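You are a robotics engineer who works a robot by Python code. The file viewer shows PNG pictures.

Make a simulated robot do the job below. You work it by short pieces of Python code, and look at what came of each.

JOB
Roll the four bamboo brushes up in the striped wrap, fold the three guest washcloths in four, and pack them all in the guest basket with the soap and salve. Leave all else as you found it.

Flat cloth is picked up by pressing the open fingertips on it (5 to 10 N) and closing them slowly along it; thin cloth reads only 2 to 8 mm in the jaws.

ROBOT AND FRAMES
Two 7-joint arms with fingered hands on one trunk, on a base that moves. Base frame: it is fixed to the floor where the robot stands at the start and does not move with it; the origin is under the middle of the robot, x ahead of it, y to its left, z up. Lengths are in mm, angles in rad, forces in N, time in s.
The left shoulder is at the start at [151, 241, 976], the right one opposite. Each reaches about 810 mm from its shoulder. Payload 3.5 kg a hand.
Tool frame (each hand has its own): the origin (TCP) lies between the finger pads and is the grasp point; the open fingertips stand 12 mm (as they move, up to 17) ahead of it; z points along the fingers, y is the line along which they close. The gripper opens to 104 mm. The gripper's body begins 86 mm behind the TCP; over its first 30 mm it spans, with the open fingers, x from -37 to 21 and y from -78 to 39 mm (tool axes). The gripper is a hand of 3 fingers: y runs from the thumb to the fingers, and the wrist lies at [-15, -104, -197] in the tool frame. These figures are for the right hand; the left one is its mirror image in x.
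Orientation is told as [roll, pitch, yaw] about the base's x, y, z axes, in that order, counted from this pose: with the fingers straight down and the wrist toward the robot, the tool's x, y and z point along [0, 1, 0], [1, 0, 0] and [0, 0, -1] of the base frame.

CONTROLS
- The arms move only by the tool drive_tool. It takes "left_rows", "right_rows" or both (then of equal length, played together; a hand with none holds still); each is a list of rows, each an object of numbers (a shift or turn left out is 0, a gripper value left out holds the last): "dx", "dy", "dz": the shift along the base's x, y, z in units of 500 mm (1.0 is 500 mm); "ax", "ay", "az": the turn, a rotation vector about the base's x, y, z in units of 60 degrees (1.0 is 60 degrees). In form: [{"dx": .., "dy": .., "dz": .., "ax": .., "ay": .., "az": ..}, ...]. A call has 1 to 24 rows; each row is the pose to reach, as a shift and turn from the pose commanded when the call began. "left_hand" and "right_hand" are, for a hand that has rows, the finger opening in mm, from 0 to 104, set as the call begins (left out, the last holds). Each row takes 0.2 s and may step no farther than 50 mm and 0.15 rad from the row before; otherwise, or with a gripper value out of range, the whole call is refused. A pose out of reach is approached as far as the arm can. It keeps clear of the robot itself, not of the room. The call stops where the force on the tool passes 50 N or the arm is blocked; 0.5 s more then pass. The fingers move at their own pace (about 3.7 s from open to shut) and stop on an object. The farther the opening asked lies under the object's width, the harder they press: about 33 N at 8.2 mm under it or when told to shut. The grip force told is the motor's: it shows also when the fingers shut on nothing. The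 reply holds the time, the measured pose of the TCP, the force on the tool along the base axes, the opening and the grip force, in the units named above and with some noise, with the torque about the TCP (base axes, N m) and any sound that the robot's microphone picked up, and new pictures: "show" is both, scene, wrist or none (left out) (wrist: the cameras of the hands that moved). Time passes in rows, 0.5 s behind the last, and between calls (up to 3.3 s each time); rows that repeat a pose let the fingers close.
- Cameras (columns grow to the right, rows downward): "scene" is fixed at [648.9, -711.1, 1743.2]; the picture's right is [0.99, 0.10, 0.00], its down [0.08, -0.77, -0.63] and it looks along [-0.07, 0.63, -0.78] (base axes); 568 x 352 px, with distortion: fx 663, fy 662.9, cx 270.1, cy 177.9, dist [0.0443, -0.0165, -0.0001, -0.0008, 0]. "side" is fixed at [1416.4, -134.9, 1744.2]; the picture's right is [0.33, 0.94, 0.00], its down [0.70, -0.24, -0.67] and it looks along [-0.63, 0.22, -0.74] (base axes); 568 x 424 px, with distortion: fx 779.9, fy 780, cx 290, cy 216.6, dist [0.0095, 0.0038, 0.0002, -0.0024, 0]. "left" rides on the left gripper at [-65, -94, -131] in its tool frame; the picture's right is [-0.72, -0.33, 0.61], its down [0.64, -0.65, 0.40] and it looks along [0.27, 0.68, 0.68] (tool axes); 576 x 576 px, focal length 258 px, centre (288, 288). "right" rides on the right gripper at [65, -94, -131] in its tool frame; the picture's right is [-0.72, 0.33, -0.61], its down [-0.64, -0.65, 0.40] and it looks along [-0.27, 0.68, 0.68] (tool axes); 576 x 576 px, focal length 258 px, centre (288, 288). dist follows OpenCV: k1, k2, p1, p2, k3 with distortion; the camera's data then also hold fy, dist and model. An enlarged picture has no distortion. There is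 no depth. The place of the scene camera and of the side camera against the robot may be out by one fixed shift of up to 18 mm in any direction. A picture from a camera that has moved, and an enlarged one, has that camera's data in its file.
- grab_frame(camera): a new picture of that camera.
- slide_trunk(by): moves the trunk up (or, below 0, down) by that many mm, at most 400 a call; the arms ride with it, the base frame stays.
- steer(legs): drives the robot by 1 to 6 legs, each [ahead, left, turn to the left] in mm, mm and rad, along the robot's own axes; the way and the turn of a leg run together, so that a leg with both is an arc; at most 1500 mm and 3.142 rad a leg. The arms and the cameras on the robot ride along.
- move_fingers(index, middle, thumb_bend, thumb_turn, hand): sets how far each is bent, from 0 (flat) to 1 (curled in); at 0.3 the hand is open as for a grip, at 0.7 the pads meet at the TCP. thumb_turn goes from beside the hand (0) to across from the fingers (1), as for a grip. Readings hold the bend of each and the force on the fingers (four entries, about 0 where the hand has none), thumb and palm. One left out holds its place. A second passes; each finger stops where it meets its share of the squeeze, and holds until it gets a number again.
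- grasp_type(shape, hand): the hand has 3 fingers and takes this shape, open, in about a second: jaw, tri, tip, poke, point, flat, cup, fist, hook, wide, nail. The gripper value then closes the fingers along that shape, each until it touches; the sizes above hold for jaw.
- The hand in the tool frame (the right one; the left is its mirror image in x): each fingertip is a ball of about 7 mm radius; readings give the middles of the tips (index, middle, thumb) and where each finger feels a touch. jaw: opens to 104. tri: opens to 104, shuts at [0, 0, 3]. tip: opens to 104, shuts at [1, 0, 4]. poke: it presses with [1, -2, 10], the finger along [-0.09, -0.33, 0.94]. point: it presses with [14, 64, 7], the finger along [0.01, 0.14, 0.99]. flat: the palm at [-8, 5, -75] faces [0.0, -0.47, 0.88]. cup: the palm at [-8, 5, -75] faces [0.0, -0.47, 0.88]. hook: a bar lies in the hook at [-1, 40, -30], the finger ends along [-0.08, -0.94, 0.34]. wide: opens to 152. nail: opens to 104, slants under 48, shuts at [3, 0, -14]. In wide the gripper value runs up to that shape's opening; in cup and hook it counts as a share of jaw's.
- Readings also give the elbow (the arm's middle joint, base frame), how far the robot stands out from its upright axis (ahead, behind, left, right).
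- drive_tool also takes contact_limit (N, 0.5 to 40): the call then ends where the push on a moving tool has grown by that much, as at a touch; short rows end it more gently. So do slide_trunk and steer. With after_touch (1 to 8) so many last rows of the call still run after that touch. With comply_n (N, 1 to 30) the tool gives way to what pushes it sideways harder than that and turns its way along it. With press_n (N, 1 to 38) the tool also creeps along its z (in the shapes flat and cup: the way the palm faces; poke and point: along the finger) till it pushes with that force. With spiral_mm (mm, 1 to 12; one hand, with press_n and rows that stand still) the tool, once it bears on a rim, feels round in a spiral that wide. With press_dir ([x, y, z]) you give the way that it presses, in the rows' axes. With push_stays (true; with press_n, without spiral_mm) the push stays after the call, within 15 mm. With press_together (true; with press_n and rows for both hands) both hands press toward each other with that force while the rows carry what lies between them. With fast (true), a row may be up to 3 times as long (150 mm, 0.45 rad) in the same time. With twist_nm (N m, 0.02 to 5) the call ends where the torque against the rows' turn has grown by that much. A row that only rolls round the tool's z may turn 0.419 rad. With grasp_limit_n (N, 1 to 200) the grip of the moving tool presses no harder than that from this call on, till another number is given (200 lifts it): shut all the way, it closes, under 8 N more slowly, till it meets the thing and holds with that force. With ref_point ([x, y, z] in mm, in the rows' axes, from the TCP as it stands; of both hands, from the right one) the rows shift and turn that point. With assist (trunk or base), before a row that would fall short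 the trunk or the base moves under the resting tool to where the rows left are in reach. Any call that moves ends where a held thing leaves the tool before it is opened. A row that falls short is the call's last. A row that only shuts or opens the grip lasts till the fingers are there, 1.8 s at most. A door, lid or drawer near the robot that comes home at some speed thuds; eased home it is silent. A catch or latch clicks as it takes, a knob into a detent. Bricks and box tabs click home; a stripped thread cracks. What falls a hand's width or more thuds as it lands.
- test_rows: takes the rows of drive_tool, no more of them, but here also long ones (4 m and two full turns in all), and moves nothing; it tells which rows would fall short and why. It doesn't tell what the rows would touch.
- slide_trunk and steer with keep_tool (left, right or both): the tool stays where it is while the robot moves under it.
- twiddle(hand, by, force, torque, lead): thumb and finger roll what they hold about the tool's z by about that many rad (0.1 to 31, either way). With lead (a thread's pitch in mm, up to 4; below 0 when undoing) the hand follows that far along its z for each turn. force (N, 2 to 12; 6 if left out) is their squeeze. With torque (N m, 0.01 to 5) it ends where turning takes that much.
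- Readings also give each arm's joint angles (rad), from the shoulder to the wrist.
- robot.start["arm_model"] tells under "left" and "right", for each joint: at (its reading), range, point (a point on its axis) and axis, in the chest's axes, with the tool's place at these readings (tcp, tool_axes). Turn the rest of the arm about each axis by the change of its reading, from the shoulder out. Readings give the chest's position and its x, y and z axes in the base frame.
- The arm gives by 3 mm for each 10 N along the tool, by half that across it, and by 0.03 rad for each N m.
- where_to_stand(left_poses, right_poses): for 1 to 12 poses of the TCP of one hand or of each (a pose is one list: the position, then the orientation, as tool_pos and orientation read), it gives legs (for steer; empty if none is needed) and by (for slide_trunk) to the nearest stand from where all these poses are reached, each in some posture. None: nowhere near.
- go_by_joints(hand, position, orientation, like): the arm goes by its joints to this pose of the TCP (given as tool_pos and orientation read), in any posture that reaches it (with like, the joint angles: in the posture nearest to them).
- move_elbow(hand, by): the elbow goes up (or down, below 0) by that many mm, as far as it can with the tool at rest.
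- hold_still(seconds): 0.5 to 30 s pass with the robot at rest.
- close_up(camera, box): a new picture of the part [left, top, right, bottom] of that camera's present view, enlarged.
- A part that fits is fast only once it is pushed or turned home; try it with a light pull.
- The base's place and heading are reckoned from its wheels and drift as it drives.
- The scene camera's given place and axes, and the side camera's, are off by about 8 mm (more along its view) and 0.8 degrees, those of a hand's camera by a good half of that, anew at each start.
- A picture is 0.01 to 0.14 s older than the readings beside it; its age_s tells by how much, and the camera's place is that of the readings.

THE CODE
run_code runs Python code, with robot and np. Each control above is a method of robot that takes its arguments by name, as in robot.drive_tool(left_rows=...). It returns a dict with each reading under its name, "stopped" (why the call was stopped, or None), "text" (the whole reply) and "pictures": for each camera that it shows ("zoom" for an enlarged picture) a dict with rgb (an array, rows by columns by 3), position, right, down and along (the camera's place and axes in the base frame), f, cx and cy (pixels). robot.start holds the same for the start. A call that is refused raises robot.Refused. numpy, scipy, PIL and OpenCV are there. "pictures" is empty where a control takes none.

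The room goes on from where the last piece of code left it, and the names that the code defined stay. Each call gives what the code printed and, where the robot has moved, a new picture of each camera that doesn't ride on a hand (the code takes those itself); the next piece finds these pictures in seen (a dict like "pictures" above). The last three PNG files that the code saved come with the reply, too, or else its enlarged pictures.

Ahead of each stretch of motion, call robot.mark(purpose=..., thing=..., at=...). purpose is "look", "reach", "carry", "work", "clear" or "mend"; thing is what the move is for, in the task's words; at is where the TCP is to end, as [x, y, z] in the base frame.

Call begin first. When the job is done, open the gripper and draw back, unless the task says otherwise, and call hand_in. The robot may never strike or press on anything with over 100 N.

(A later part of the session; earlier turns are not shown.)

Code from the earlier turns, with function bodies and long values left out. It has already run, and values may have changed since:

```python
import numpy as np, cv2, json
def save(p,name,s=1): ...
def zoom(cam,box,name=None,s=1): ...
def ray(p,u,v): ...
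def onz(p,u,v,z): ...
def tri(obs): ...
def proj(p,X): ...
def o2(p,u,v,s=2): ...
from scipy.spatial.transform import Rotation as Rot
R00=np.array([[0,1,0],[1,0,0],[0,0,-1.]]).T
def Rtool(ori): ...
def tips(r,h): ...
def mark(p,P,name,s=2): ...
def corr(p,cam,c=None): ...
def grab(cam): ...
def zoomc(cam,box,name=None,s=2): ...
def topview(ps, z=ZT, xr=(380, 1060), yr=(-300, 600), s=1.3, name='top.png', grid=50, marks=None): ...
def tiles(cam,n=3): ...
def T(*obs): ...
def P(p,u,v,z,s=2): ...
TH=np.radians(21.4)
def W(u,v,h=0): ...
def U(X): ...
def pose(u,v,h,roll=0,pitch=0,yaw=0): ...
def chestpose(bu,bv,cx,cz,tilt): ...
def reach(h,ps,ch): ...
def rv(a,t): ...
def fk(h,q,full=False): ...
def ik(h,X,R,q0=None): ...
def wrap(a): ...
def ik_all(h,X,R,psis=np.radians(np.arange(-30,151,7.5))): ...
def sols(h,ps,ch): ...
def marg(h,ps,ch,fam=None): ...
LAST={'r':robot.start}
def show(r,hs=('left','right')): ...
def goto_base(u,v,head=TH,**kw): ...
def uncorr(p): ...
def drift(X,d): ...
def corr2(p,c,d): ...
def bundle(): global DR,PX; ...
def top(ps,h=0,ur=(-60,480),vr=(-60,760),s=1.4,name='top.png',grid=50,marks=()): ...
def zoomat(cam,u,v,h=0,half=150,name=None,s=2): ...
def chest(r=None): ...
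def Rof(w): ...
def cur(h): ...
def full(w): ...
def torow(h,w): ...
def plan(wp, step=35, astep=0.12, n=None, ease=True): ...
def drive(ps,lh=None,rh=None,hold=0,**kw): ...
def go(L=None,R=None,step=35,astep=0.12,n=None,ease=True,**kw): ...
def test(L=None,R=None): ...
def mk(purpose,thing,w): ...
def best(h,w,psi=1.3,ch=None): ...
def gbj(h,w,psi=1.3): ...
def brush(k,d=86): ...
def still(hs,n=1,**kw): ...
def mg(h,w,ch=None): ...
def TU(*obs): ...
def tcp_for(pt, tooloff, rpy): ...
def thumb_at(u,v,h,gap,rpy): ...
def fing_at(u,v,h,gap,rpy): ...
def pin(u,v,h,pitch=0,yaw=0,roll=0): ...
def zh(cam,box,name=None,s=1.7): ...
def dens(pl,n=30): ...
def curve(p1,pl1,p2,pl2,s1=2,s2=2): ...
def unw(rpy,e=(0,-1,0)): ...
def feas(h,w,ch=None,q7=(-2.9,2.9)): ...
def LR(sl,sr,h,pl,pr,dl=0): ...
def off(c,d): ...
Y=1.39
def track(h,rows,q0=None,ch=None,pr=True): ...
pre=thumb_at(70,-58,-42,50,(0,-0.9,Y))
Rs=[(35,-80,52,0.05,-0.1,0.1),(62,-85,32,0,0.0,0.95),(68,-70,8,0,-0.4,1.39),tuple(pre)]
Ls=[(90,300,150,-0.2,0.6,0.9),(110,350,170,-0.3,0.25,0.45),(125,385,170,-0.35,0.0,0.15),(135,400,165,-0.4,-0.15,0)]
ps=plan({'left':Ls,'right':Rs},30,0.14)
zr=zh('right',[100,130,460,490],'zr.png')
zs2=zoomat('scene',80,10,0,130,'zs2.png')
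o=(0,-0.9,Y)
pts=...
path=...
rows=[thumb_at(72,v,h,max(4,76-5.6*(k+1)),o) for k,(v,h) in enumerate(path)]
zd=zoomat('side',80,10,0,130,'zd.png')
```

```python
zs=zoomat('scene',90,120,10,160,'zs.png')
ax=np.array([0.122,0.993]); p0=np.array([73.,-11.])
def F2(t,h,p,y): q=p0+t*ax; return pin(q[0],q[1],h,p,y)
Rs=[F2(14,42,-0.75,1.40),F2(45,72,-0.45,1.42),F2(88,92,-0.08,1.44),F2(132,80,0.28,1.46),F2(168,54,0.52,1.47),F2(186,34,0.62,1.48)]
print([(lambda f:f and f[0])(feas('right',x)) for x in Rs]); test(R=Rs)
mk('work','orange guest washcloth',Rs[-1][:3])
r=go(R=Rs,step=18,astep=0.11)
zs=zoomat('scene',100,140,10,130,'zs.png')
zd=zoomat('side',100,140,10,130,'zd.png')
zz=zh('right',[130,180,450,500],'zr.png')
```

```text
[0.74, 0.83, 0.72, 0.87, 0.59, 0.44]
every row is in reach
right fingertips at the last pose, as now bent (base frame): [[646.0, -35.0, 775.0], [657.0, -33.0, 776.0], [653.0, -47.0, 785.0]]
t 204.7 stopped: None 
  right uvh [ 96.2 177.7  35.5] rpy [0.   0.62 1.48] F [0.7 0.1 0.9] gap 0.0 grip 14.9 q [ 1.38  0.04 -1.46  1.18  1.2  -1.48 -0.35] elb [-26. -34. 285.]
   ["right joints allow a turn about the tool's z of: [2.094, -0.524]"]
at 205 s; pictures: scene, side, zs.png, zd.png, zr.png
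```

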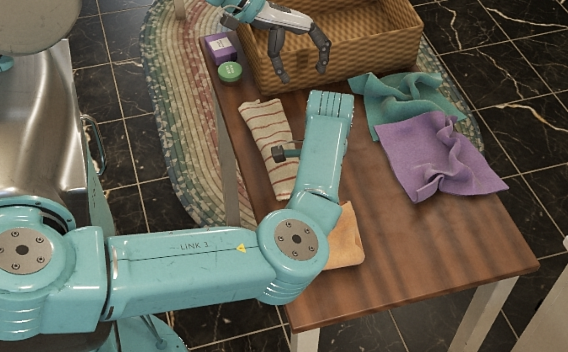

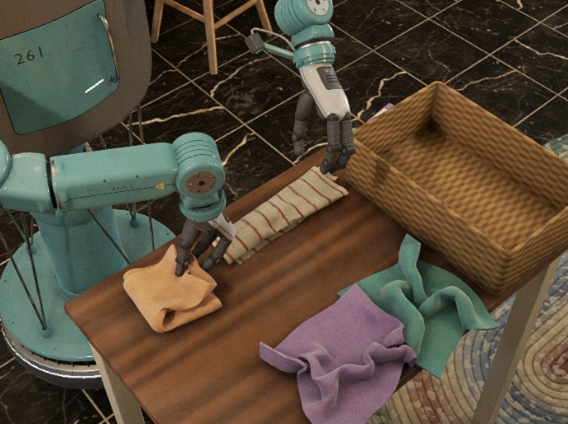

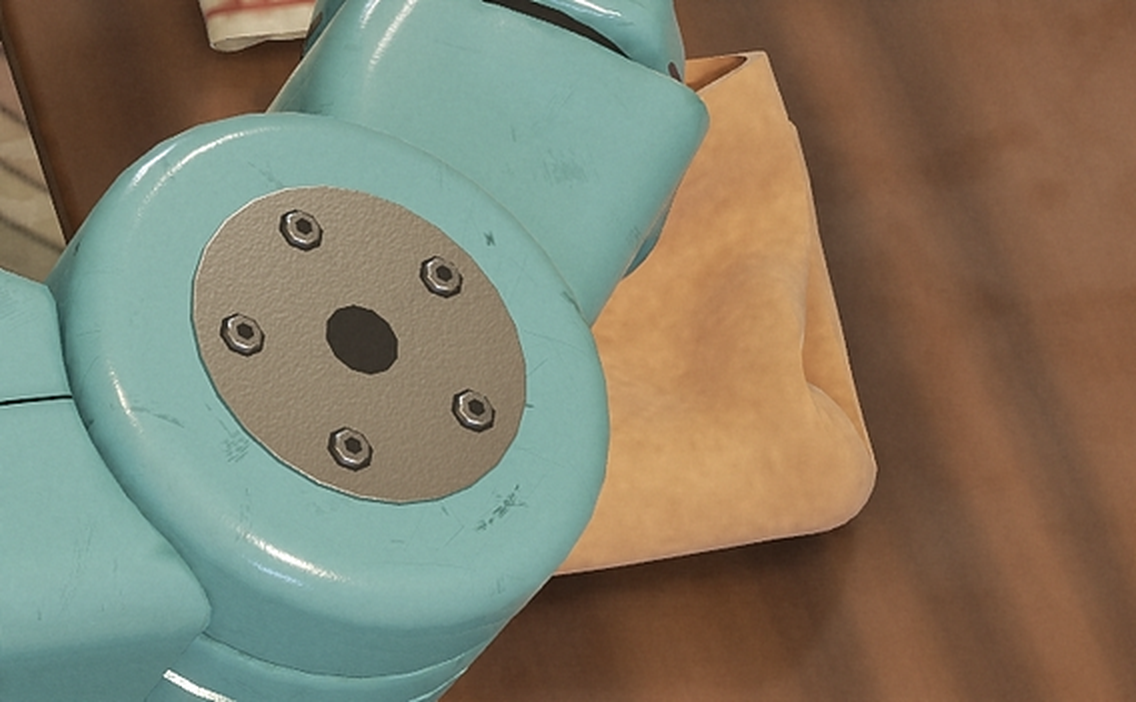

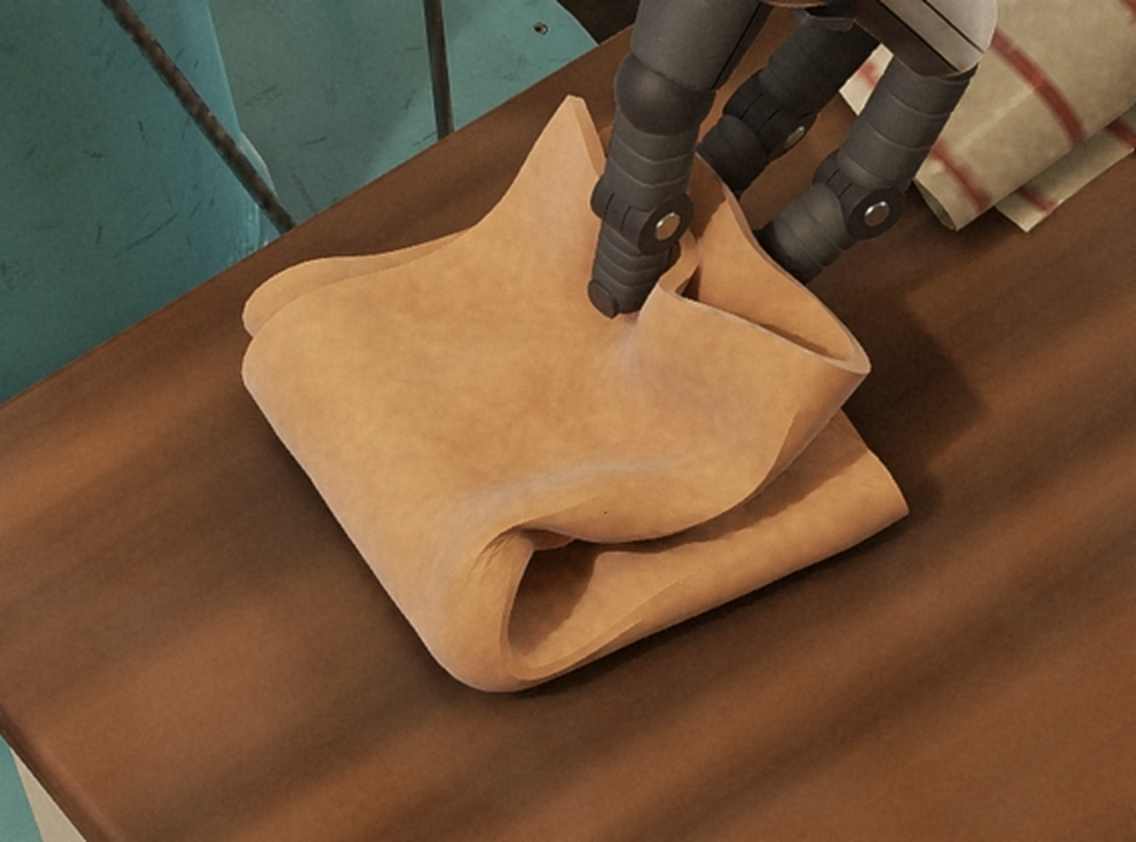

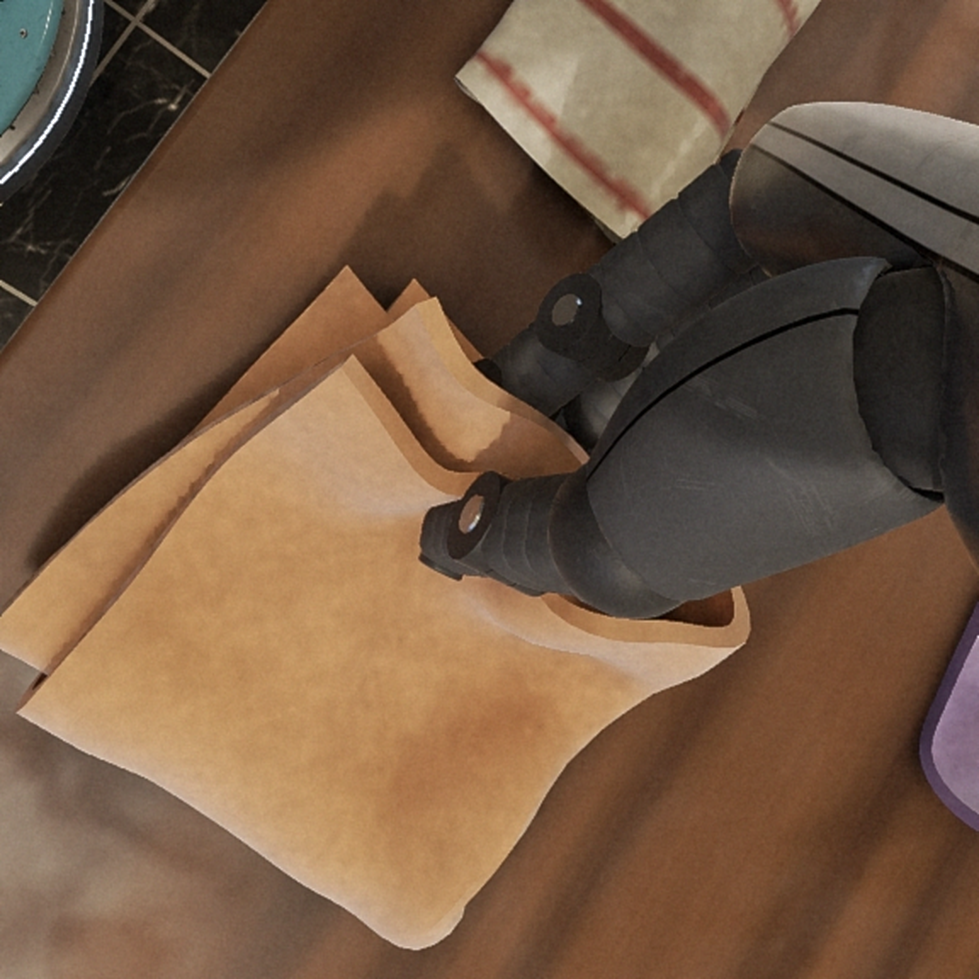

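```python
rows=[F2(189,29,0.64,1.48),F2(191,27,0.64,1.48),F2(192,28,0.64,1.48),F2(197,29,0.62,1.48),F2(206,31,0.58,1.48),F2(217,36,0.52,1.48),F2(226,48,0.44,1.47),F2(230,68,0.34,1.45),F2(228,92,0.24,1.42)]
print([(lambda f:f and f[0])(feas('right',x)) for x in rows])
mk('clear','orange guest washcloth',rows[-1][:3])
r=drive({'right':rows},rh=20)
zd=zoomat('side',100,140,10,130,'zd.png')
zz=zh('right',[130,180,450,500],'zr.png')
l=grab('left');save(l,'l.png',1.6)
```

```text
[0.41, 0.4, 0.4, 0.4, 0.4, 0.41, 0.45, 0.53, 0.62]
t 207.0 stopped: None 
  right uvh [101.3 218.6  95.6] rpy [-0.    0.24  1.42] F [ 0.7 -0.1  0.2] gap 20.5 grip 0.1 q [ 1.37  0.19 -1.29  1.44  1.26 -1.31 -0.26] elb [-27. -82. 286.]
   ["right joints allow a turn about the tool's z of: [2.443, -1.047]"]
at 207 s; pictures: scene, side, zd.png, zr.png, l.png
```

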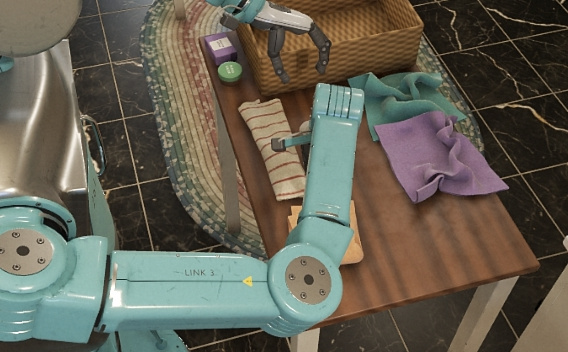

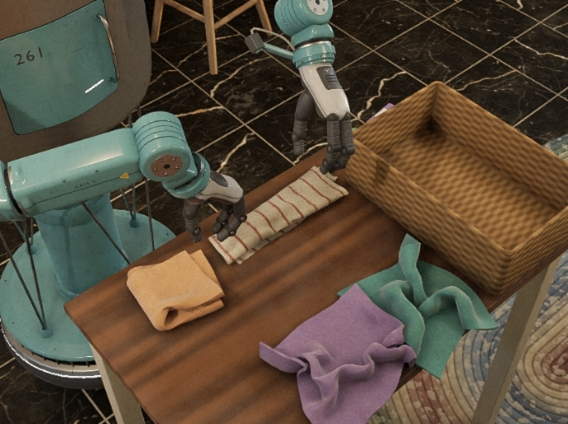

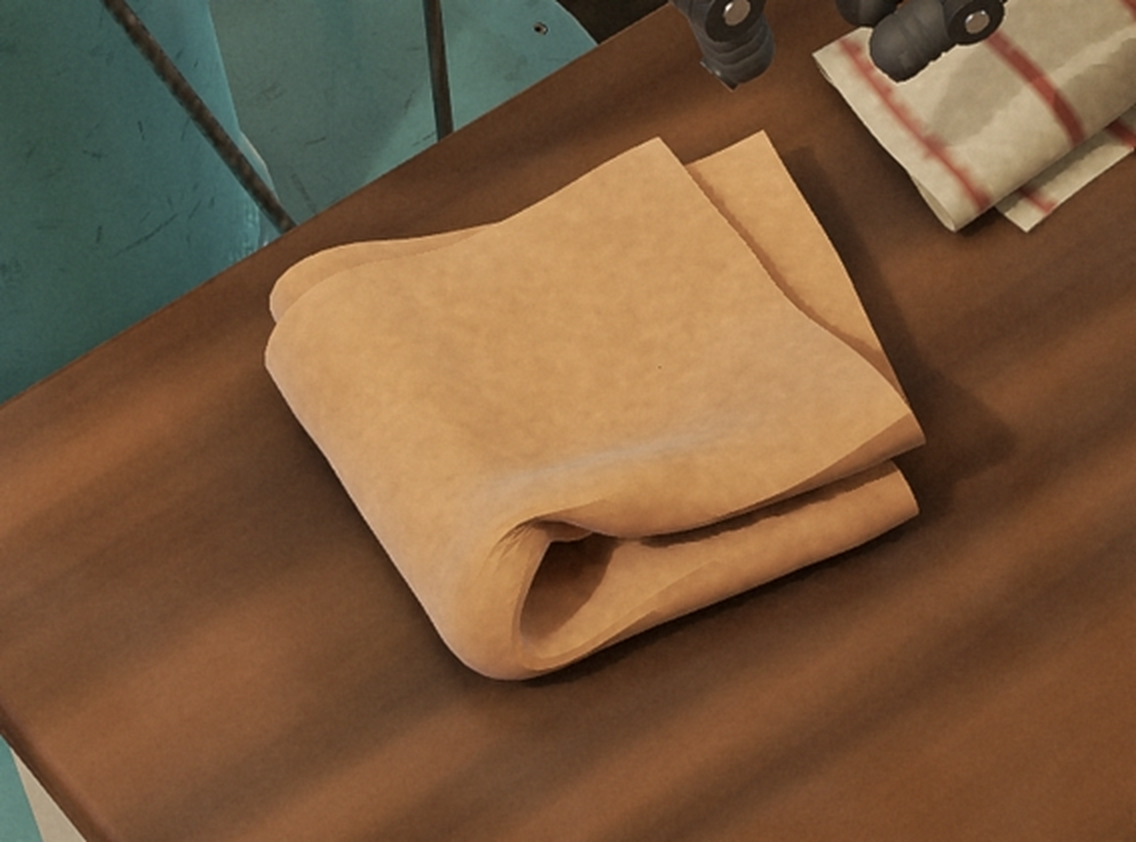

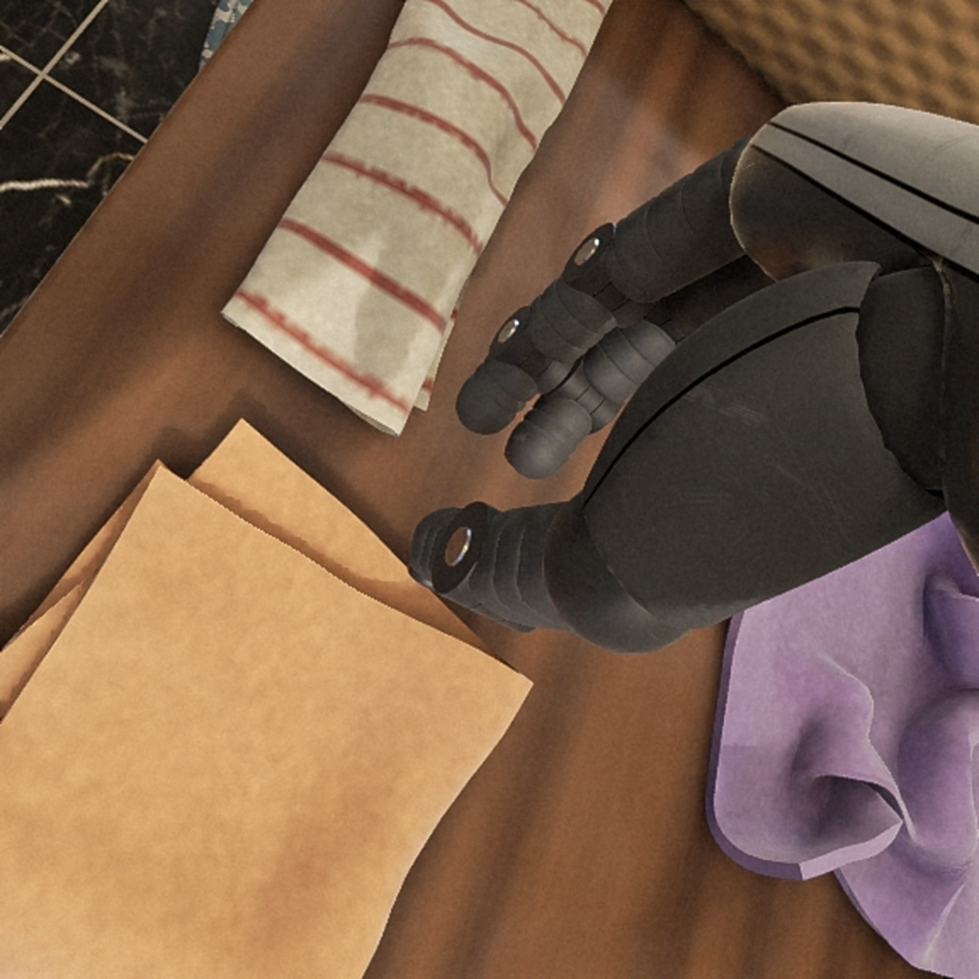

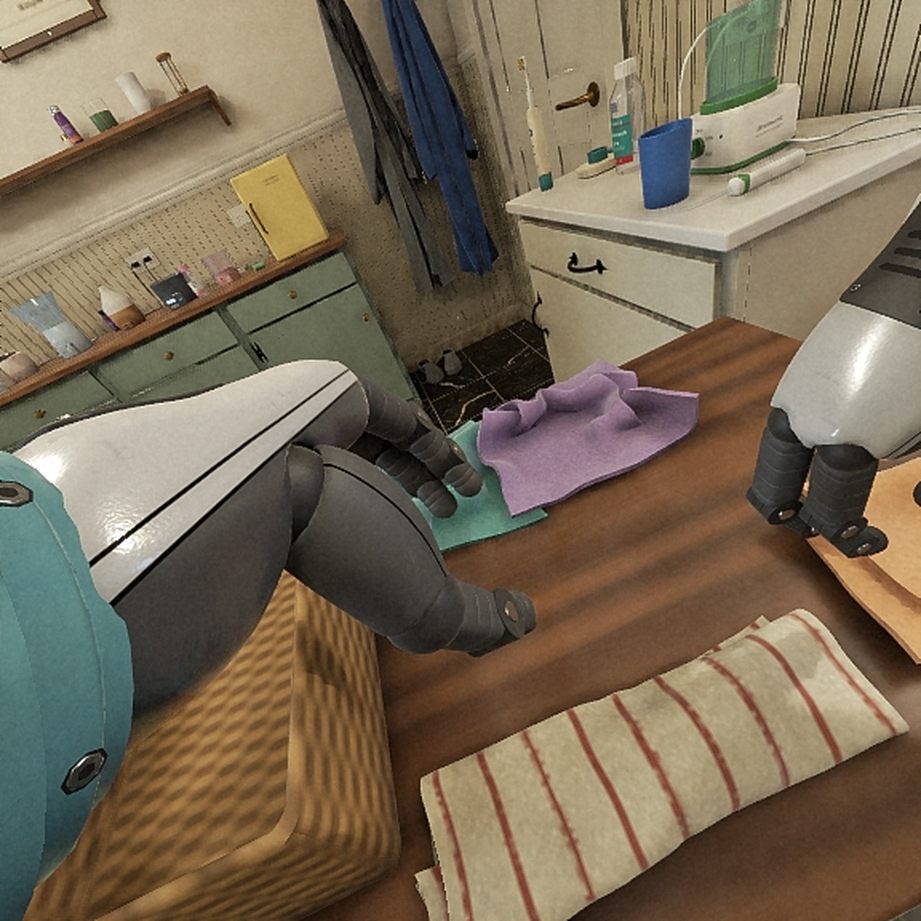

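```python
print('top corner',TU((zd,658,138,2),(zz,160,461,1.7)),'inner',TU((zd,764,131,2),(zz,242,419,1.7)),'spine corner',TU((zd,924,440,2),(zz,532,681,1.7)))
zl=zh('left',[270,210,450,390],'zl.png')
zq=zoomat('scene',300,260,10,170,'zs.png')
zp=zoomat('side',300,260,10,170,'zd.png')
zr=zh('right',[330,330,576,576],'zr.png')
```

```text
top corner (array([ 48.7, 201.8,  18.4]), [0.3, 0.3]) inner (array([ 62.2, 222.6,  16.8]), [0.2, 0.2]) spine corner (array([170.1, 191. ,  32.2]), [0.7, 0.7])
at 207 s; pictures: zs.png, zd.png, zr.png
```

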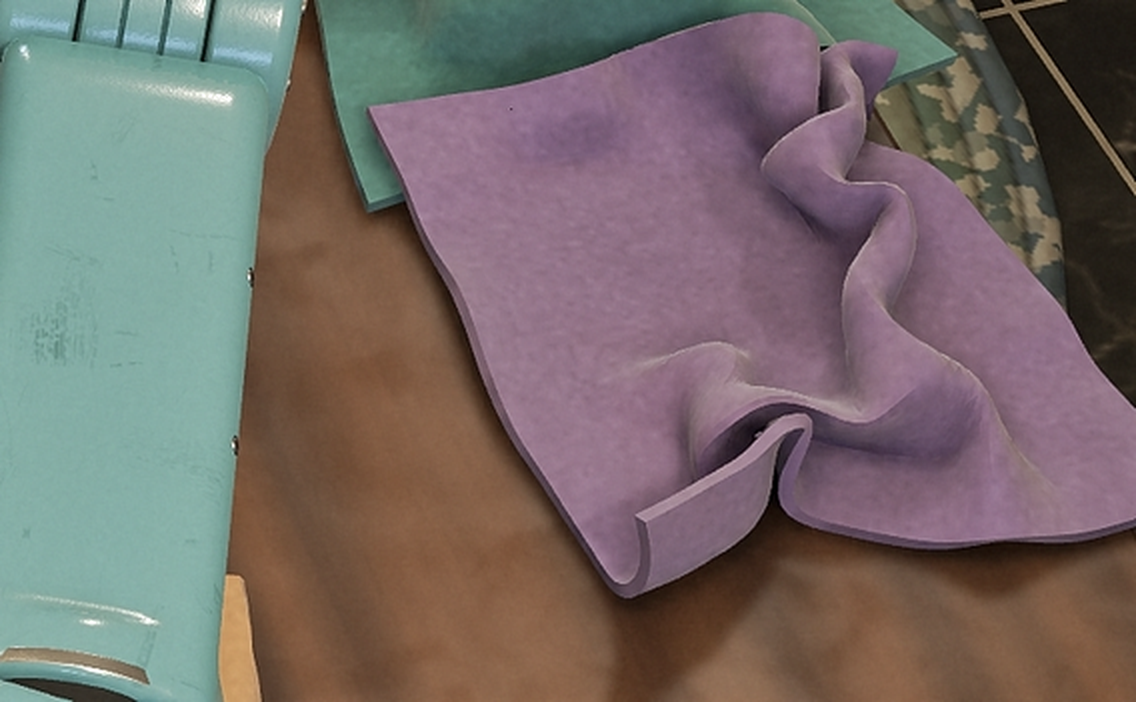

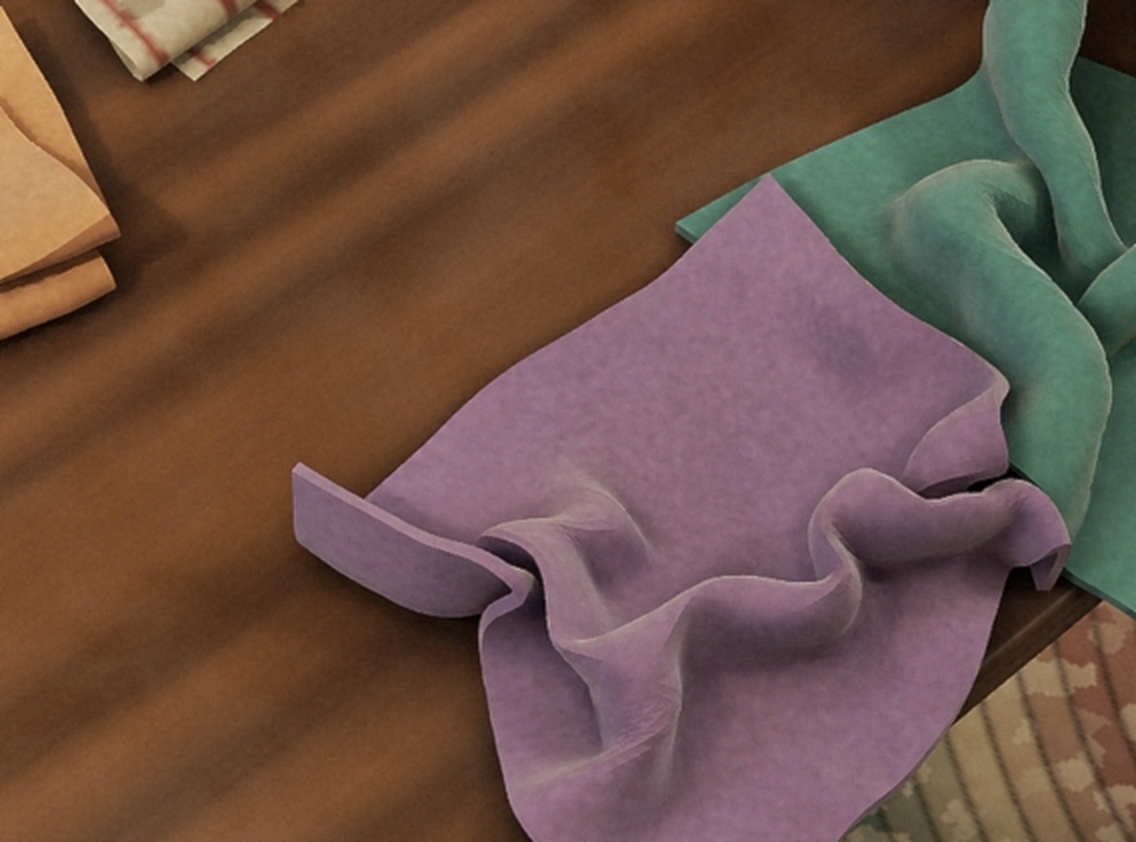

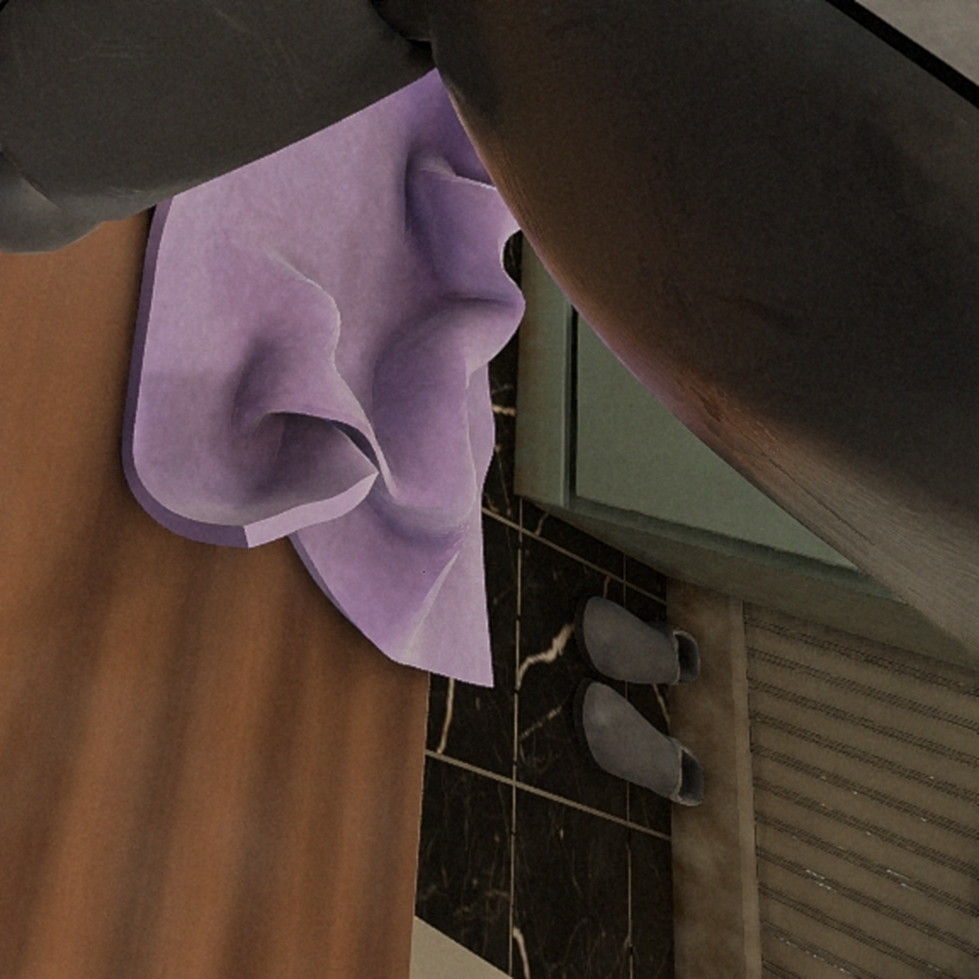

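```python
print('P1',TU((zq,368,108,2),(zp,770,174,2)),'T1',TU((zq,367,207,2),(zp,677,224,2)))
print('P2',TU((zq,641,516,2),(zp,296,467,2),(zr,246,536,1.7)))
print('top edge',curve(zq,[(641,516),(690,492),(735,465),(770,432),(800,417)],zp,[(296,467),(360,502),(420,532),(480,555),(528,580)]))
print('near edge',curve(zq,[(368,108),(405,190),(450,275),(480,360),(520,440),(580,530)],zp,[(770,174),(720,218),(670,268),(600,313),(500,376),(440,430),(368,497)]))
print('left edge',curve(zq,[(368,108),(450,97),(530,85),(610,58),(680,32)],zp,[(770,174),(820,232),(870,286),(930,330),(1000,375)]))
zl=zh('left',[290,270,370,350],'zl.png')
zr=zh('right',[330,330,576,576]); 
zq2=zoomat('scene',280,350,10,50,'zs.png')
```

```text
P1 (array([274.5, 367.1,  15.5]), [0.4, 0.4]) T1 (array([264.1, 337.4,   4.5]), [0.5, 0.5])
P2 (array([278.3, 173.5,  46.9]), [0.3, 0.6, 0.5])
top edge [[281.  176.8  41.8   0.4]
 [289.7 170.1  58.5   0.1]
 [302.5 171.   64.6   0.5]
 [330.3 198.   37.4   0. ]
 [335.3 193.6  48.1   0.2]]
near edge [[274.4 366.6  15.7   0.1]
 [275.6 336.    9.8   0.2]
 [276.4 299.9   9.5   0.1]
 [273.2 266.9   8.4   0.1]
 [274.  236.8   6.2   0.1]
 [278.4 201.1   5.7   0.2]]
left edge [[275.4 368.4  13.4   0.1]
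 [300.7 363.9  15.6   0.1]
 [325.5 359.9  17.9   0. ]
 [349.9 357.2  25.7   0. ]
 [373.7 359.2  28.6   0. ]]
at 207 s; pictures: zl.png, zs.png
```

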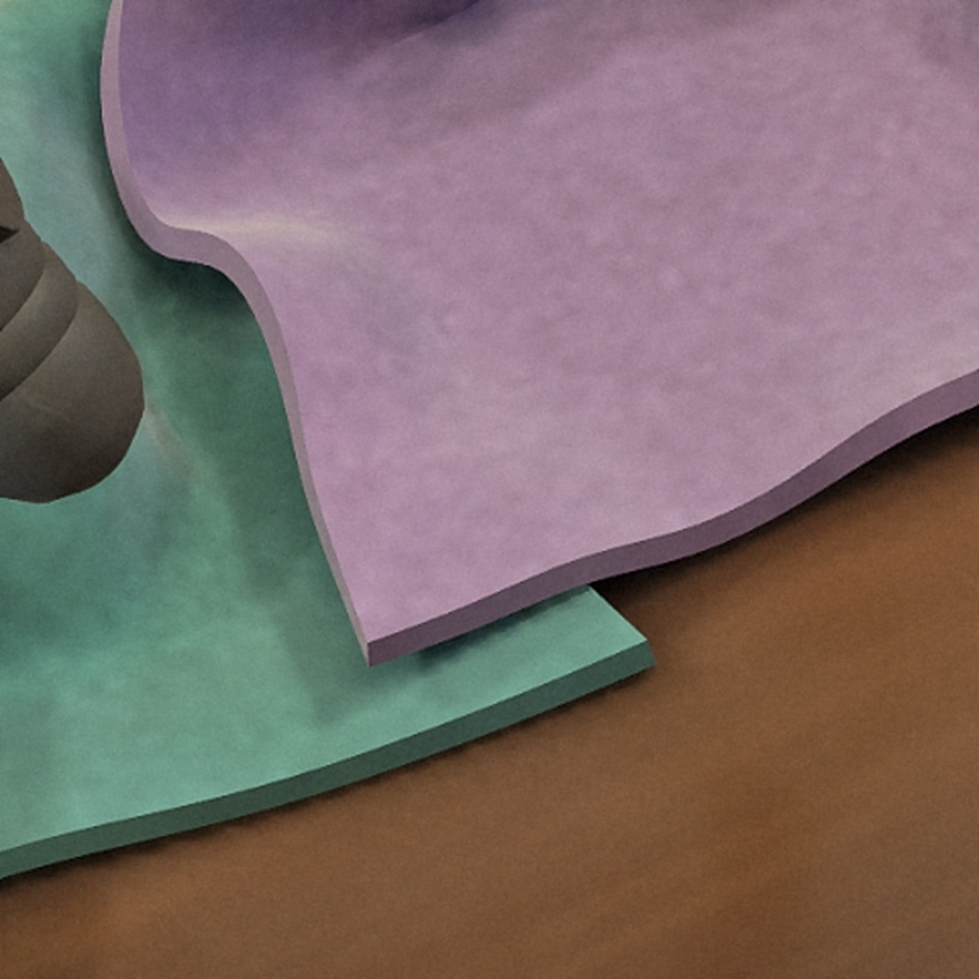

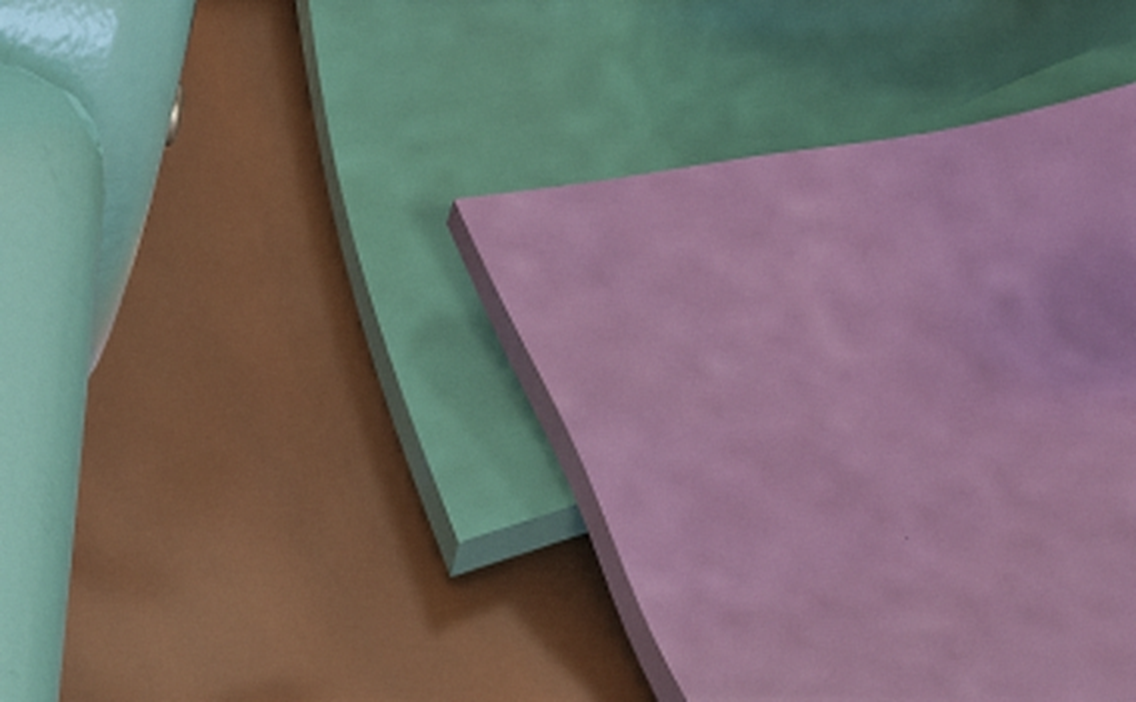

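```python
ch=chestpose(-280,190,65,1143,.185)
f0=lambda f:f and (f[0],f[1],float(f[2][5]),float(f[2][6]))
for roll in (-0.6,-0.3,0):
    print(roll,[f0(feas('right',(294,174,34,roll,0,y),ch)) for y in (1.3,1.6,1.85)])
for w in [(270,150,130,0.5,0,0.8),(250,150,130,0.9,-0.3,0.3),(270,-5,262,1.0,0,0),(450,-5,105,1.0,0,0),(330,-5,28,0.8,-0.7,0),(330,-5,28,0.3,-0.8,0.8),(190,-5,262,1.0,0.2,0),(200,-5,28,0.8,-0.7,0)]: print(w,f0(feas('right',w,ch)))
for w in [(260,330,25,0,-0.9,-0.78),(260,330,25,0,-0.9,-0.4),(270,205,262,-0.78,0,0),(450,205,105,-0.78,0,0),(330,205,28,-0.6,-0.7,0),(190,205,262,-0.78,0.2,0),(200,205,28,-0.6,-0.7,0)]: print(w,f0(feas('left',w,ch)))
print('top edge',curve(zq,[(641,516),(690,492),(735,465),(770,432),(800,417)],zr,[(246,536),(290,521),(330,508),(360,488),(377,472)],2,1.7))
print('near edge',curve(zq,[(641,516),(645,550),(640,580),(622,590),(600,560)],zr,[(246,536),(200,532),(160,510),(134,475),(130,420),(135,340)],2,1.7))
```

```text
-0.6 [(0.83, 82, -0.77, 0.04), (0.88, 82, -0.57, -0.58), (0.88, 90, -0.48, -1.26)]
-0.3 [(0.8, 90, -0.66, -0.2), (0.79, 90, -0.67, -0.88), (0.74, 90, -0.8, -1.38)]
0 [(0.72, 90, -0.77, -0.63), (0.61, 90, -0.97, -1.14), (0.46, 90, -1.2, -1.51)]
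(270, 150, 130, 0.5, 0, 0.8) (0.95, 82, -0.87, -0.01)
(250, 150, 130, 0.9, -0.3, 0.3) (0.75, 30, -0.85, 0.17)
(270, -5, 262, 1.0, 0, 0) (0.62, 22, -1.35, 0.75)
(450, -5, 105, 1.0, 0, 0) None
(330, -5, 28, 0.8, -0.7, 0) (0.72, 22, -0.63, -1.16)
(330, -5, 28, 0.3, -0.8, 0.8) (0.76, 30, -1.13, -1.58)
(190, -5, 262, 1.0, 0.2, 0) (0.37, 22, -1.57, 1.01)
(200, -5, 28, 0.8, -0.7, 0) (0.78, 30, -0.56, -1.14)
(260, 330, 25, 0, -0.9, -0.78) (0.79, 30, -0.59, -1.67)
(260, 330, 25, 0, -0.9, -0.4) (0.77, 38, -0.13, 2.12)
(270, 205, 262, -0.78, 0, 0) (0.54, 38, -1.39, 1.19)
(450, 205, 105, -0.78, 0, 0) (0.57, 90, -0.42, 0.34)
(330, 205, 28, -0.6, -0.7, 0) (0.77, 53, -0.35, 2.16)
(190, 205, 262, -0.78, 0.2, 0) (0.33, 38, -1.65, 1.42)
(200, 205, 28, -0.6, -0.7, 0) (0.66, 22, -0.25, 1.41)
top edge [[278.9 174.   46.4   0. ]
 [297.1 180.6  42.8   0. ]
 [314.  187.2  41.    0. ]
 [328.8 196.   40.2   0.1]
 [341.6 201.9  35.9   0. ]]
near edge [[278.9 174.   46.4   0. ]
 [281.3 171.5  32.9   0.1]
 [282.9 172.3  17.2   0.1]
 [281.1 176.9   7.7   0.9]
 [281.6 192.3   1.5   0. ]]
at 207 s; pictures: none, as the robot has not moved
```

```python
mk('reach','purple guest washcloth',(211,218,96))
r=goto_base(-280,190); show(r)
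x,y,hd=r['robot x, y, heading']; print(U([x,y,0]),hd-TH)
zq=zoomat('scene',300,260,10,170,'zs.png')
zp=zoomat('side',300,260,10,170,'zd.png')
zr=zh('right',[150,200,526,576],'zr.png')
```

```text
t 208.5 stopped: None 
  left uvh [250.6 397.1 164.8] rpy [-0.4  -0.15 -0.01] F [-1.6  2.3 -0.6] gap 49.3 grip 0.1 q [ 1.99  1.15 -2.1   2.15  0.67 -0.62  1.61] elb [-47. 693. 413.]
  right uvh [215.1 215.7  95.5] rpy [-0.    0.24  1.41] F [0.1 0.6 0.6] gap 20.5 grip 0.1 q [ 1.37  0.19 -1.29  1.43  1.26 -1.31 -0.26] elb [ 86. -83. 287.]
[-281.95  191.26 -745.  ] 0.0014995400732135122
at 208 s; pictures: scene, side, zs.png, zd.png, zr.png
```

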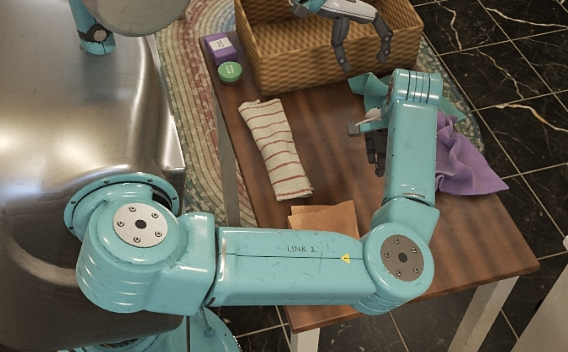

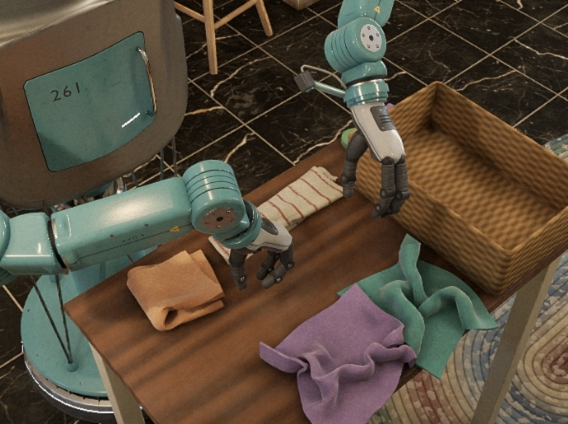

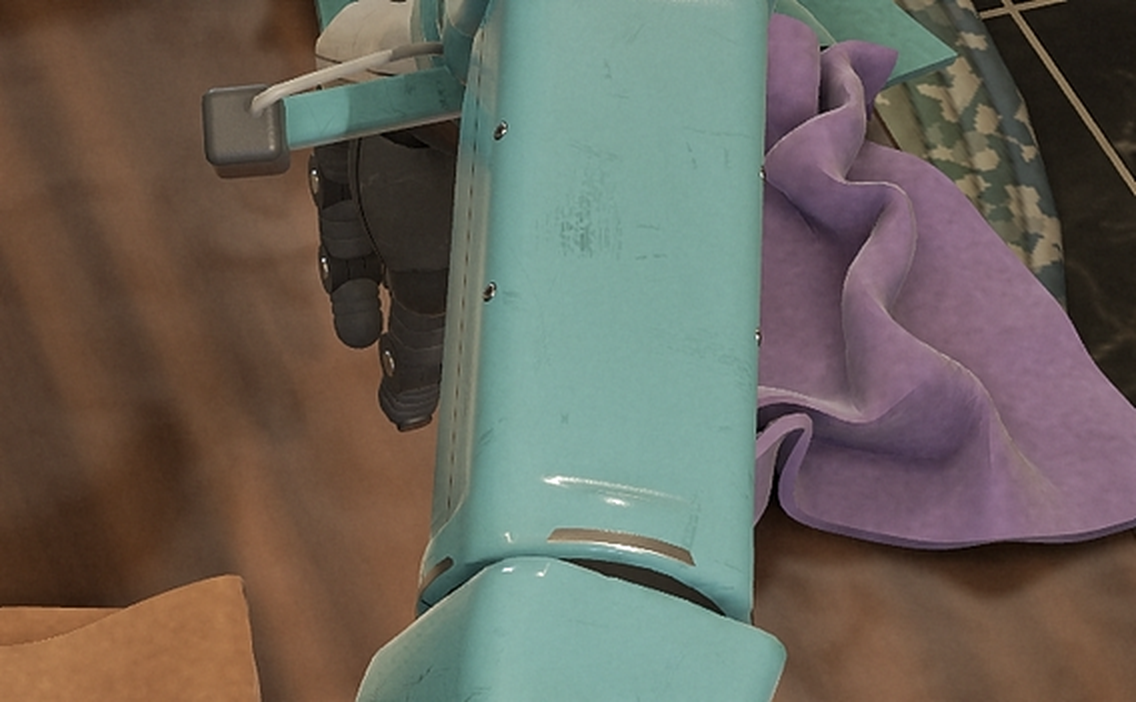

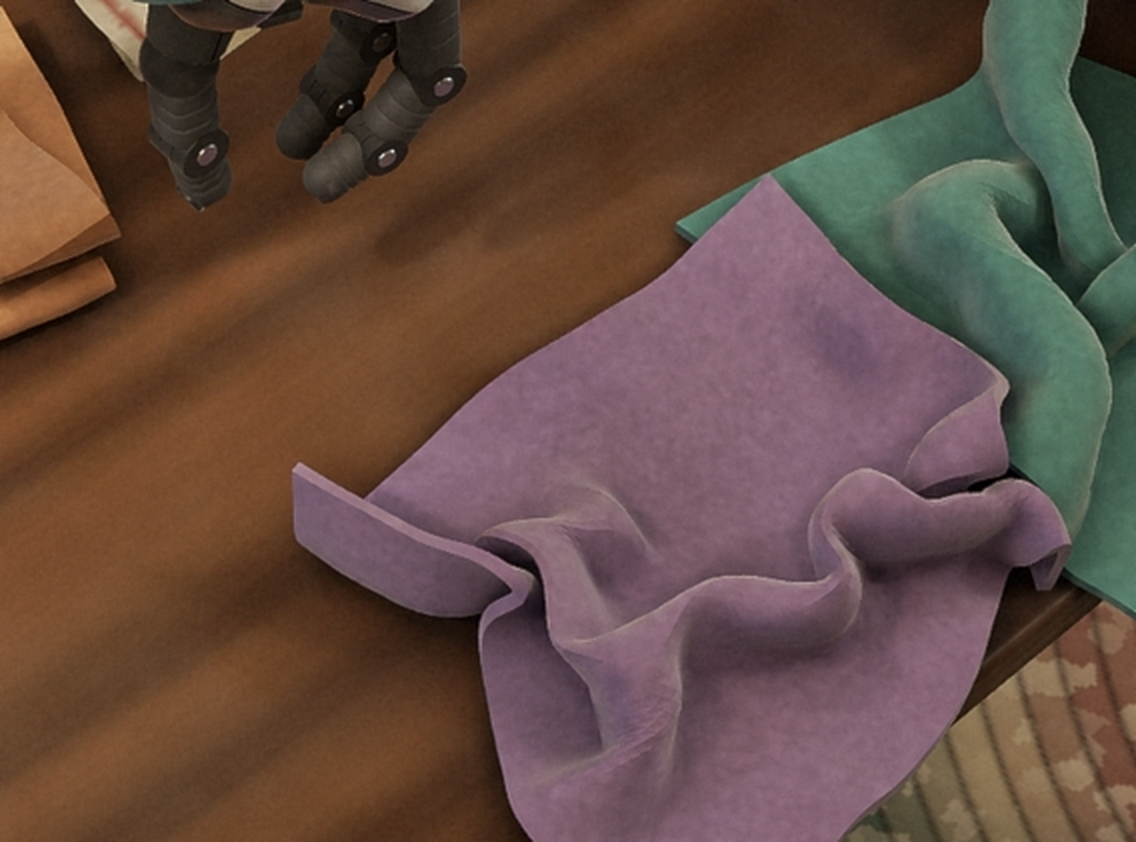

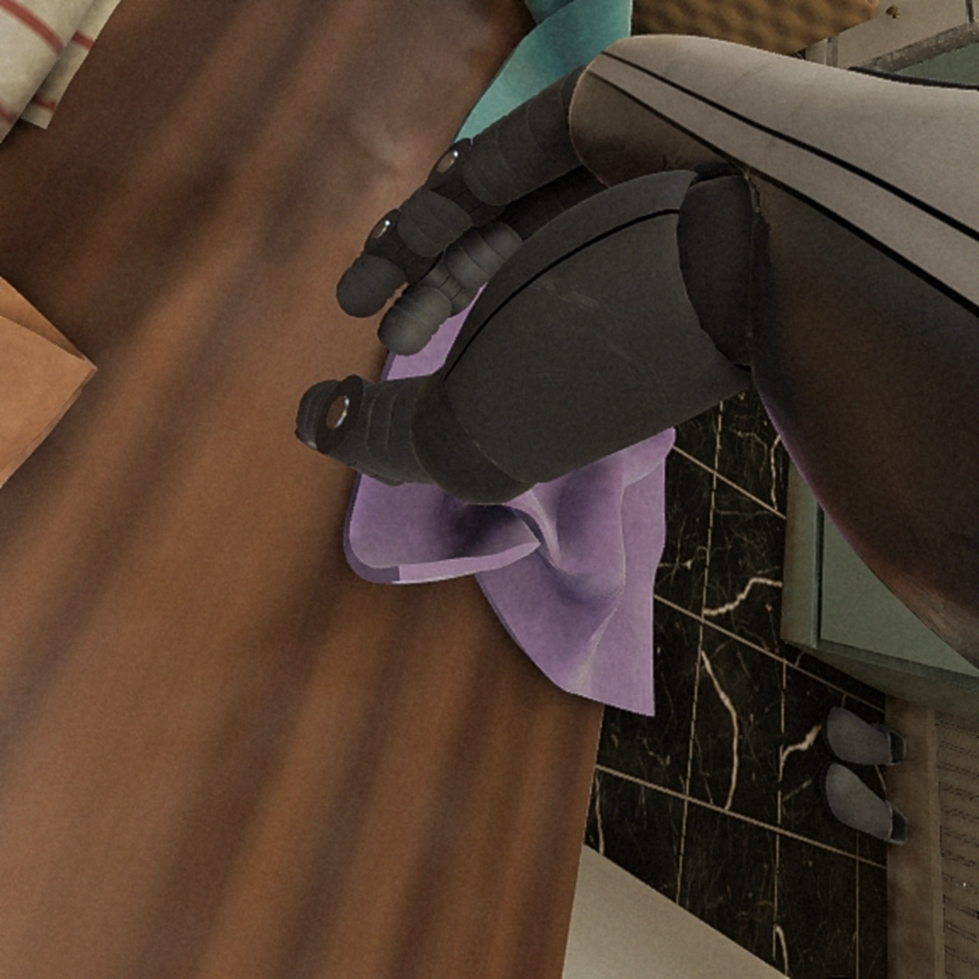

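```python
print('P2 from right cam + side',TU((zr,399,575,1.7),(zp,296,467,2)), proj(zr,W(278.6,173.8,46.6))*1.7)
print(proj(zp,tips(LAST['r'],'right'))*2)
print('orange corner',proj(zr,W(170.1,191,32.2))*1.7)
mark(zp,tips(LAST['r'],'right'),'m.png')
```

```text
P2 from right cam + side (array([278.3, 173.3,  47. ]), [0.4, 0.4]) [[398.41 573.96]]
[[305.25 134.64]
 [335.78 174.67]
 [216.37 175.06]]
orange corner [[101.26 373.8 ]]
at 208 s; pictures: m.png
```

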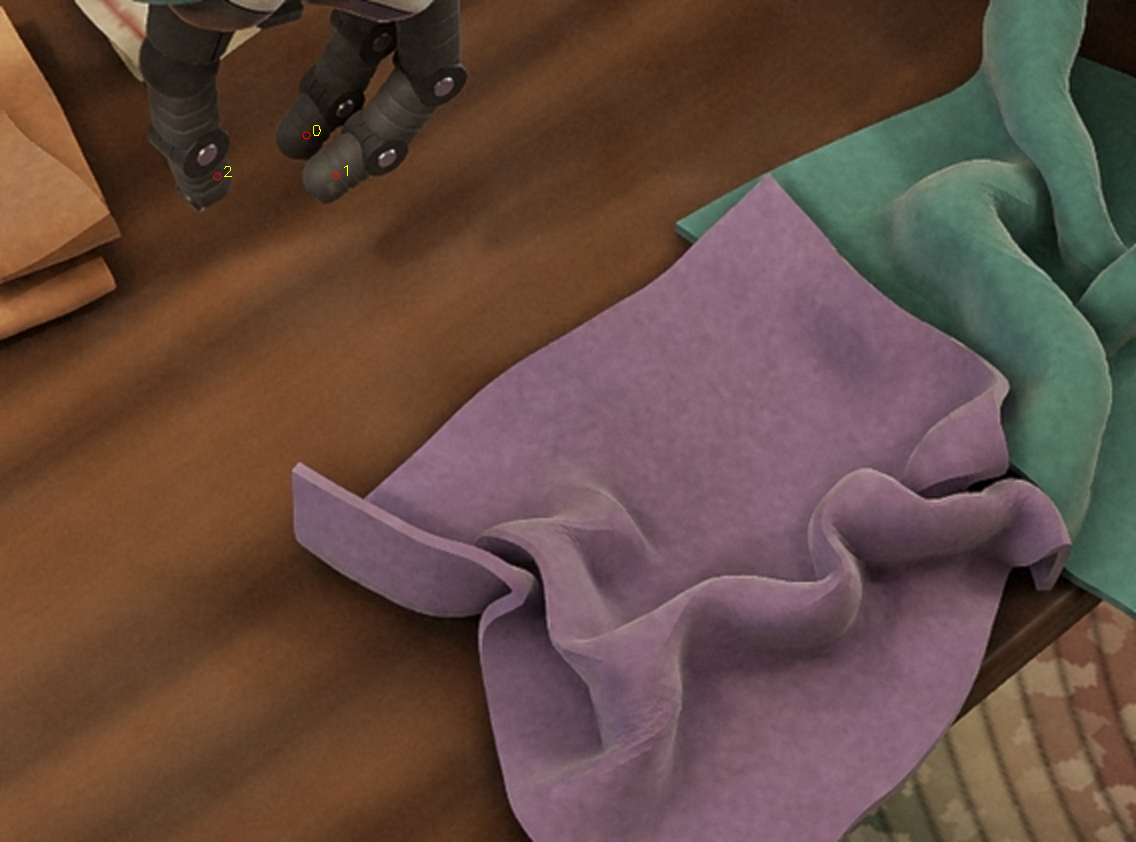

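```python
o=(-0.6,0,1.8)
g=tcp_for((296,179,28),(0,-1,4),o); z=(Rot.from_euler('xyz',o).as_matrix()@R00)[:,2]
Rs=[np.r_[g[:3]-48*z,-0.5,0.03,1.74],np.r_[g[:3]-20*z,o],g]
mk('reach','purple guest washcloth',g[:3])
r=go(R=Rs,step=[25,16,9],rh=26)
r=still(['right'],4,right_hand=0,grasp_limit_n=20)
zr=zh('right',[180,220,420,460],'zr.png')
zp=zoomat('side',300,200,30,110,'zd.png')
```

```text
t 210.9 stopped: None 
  right uvh [294.2 178.7  31.2] rpy [-0.6  0.   1.8] F [-0.6 -0.6  0.1] gap 25.3 grip 0.0 q [ 1.13  0.44 -1.28  1.46  1.26 -0.68 -1.18] elb [  40. -156.  234.]
   ["right joints allow a turn about the tool's z of: [1.396, -3.316]"]
t 213.5 stopped: None 
  right uvh [293.9 178.9  31.5] rpy [-0.6 -0.   1.8] F [-0.6 -0.3  0.5] gap 0.0 grip 20.0 q [ 1.14  0.44 -1.28  1.46  1.26 -0.68 -1.17] elb [  40. -156.  234.]
at 214 s; pictures: scene, side, zr.png, zd.png
```

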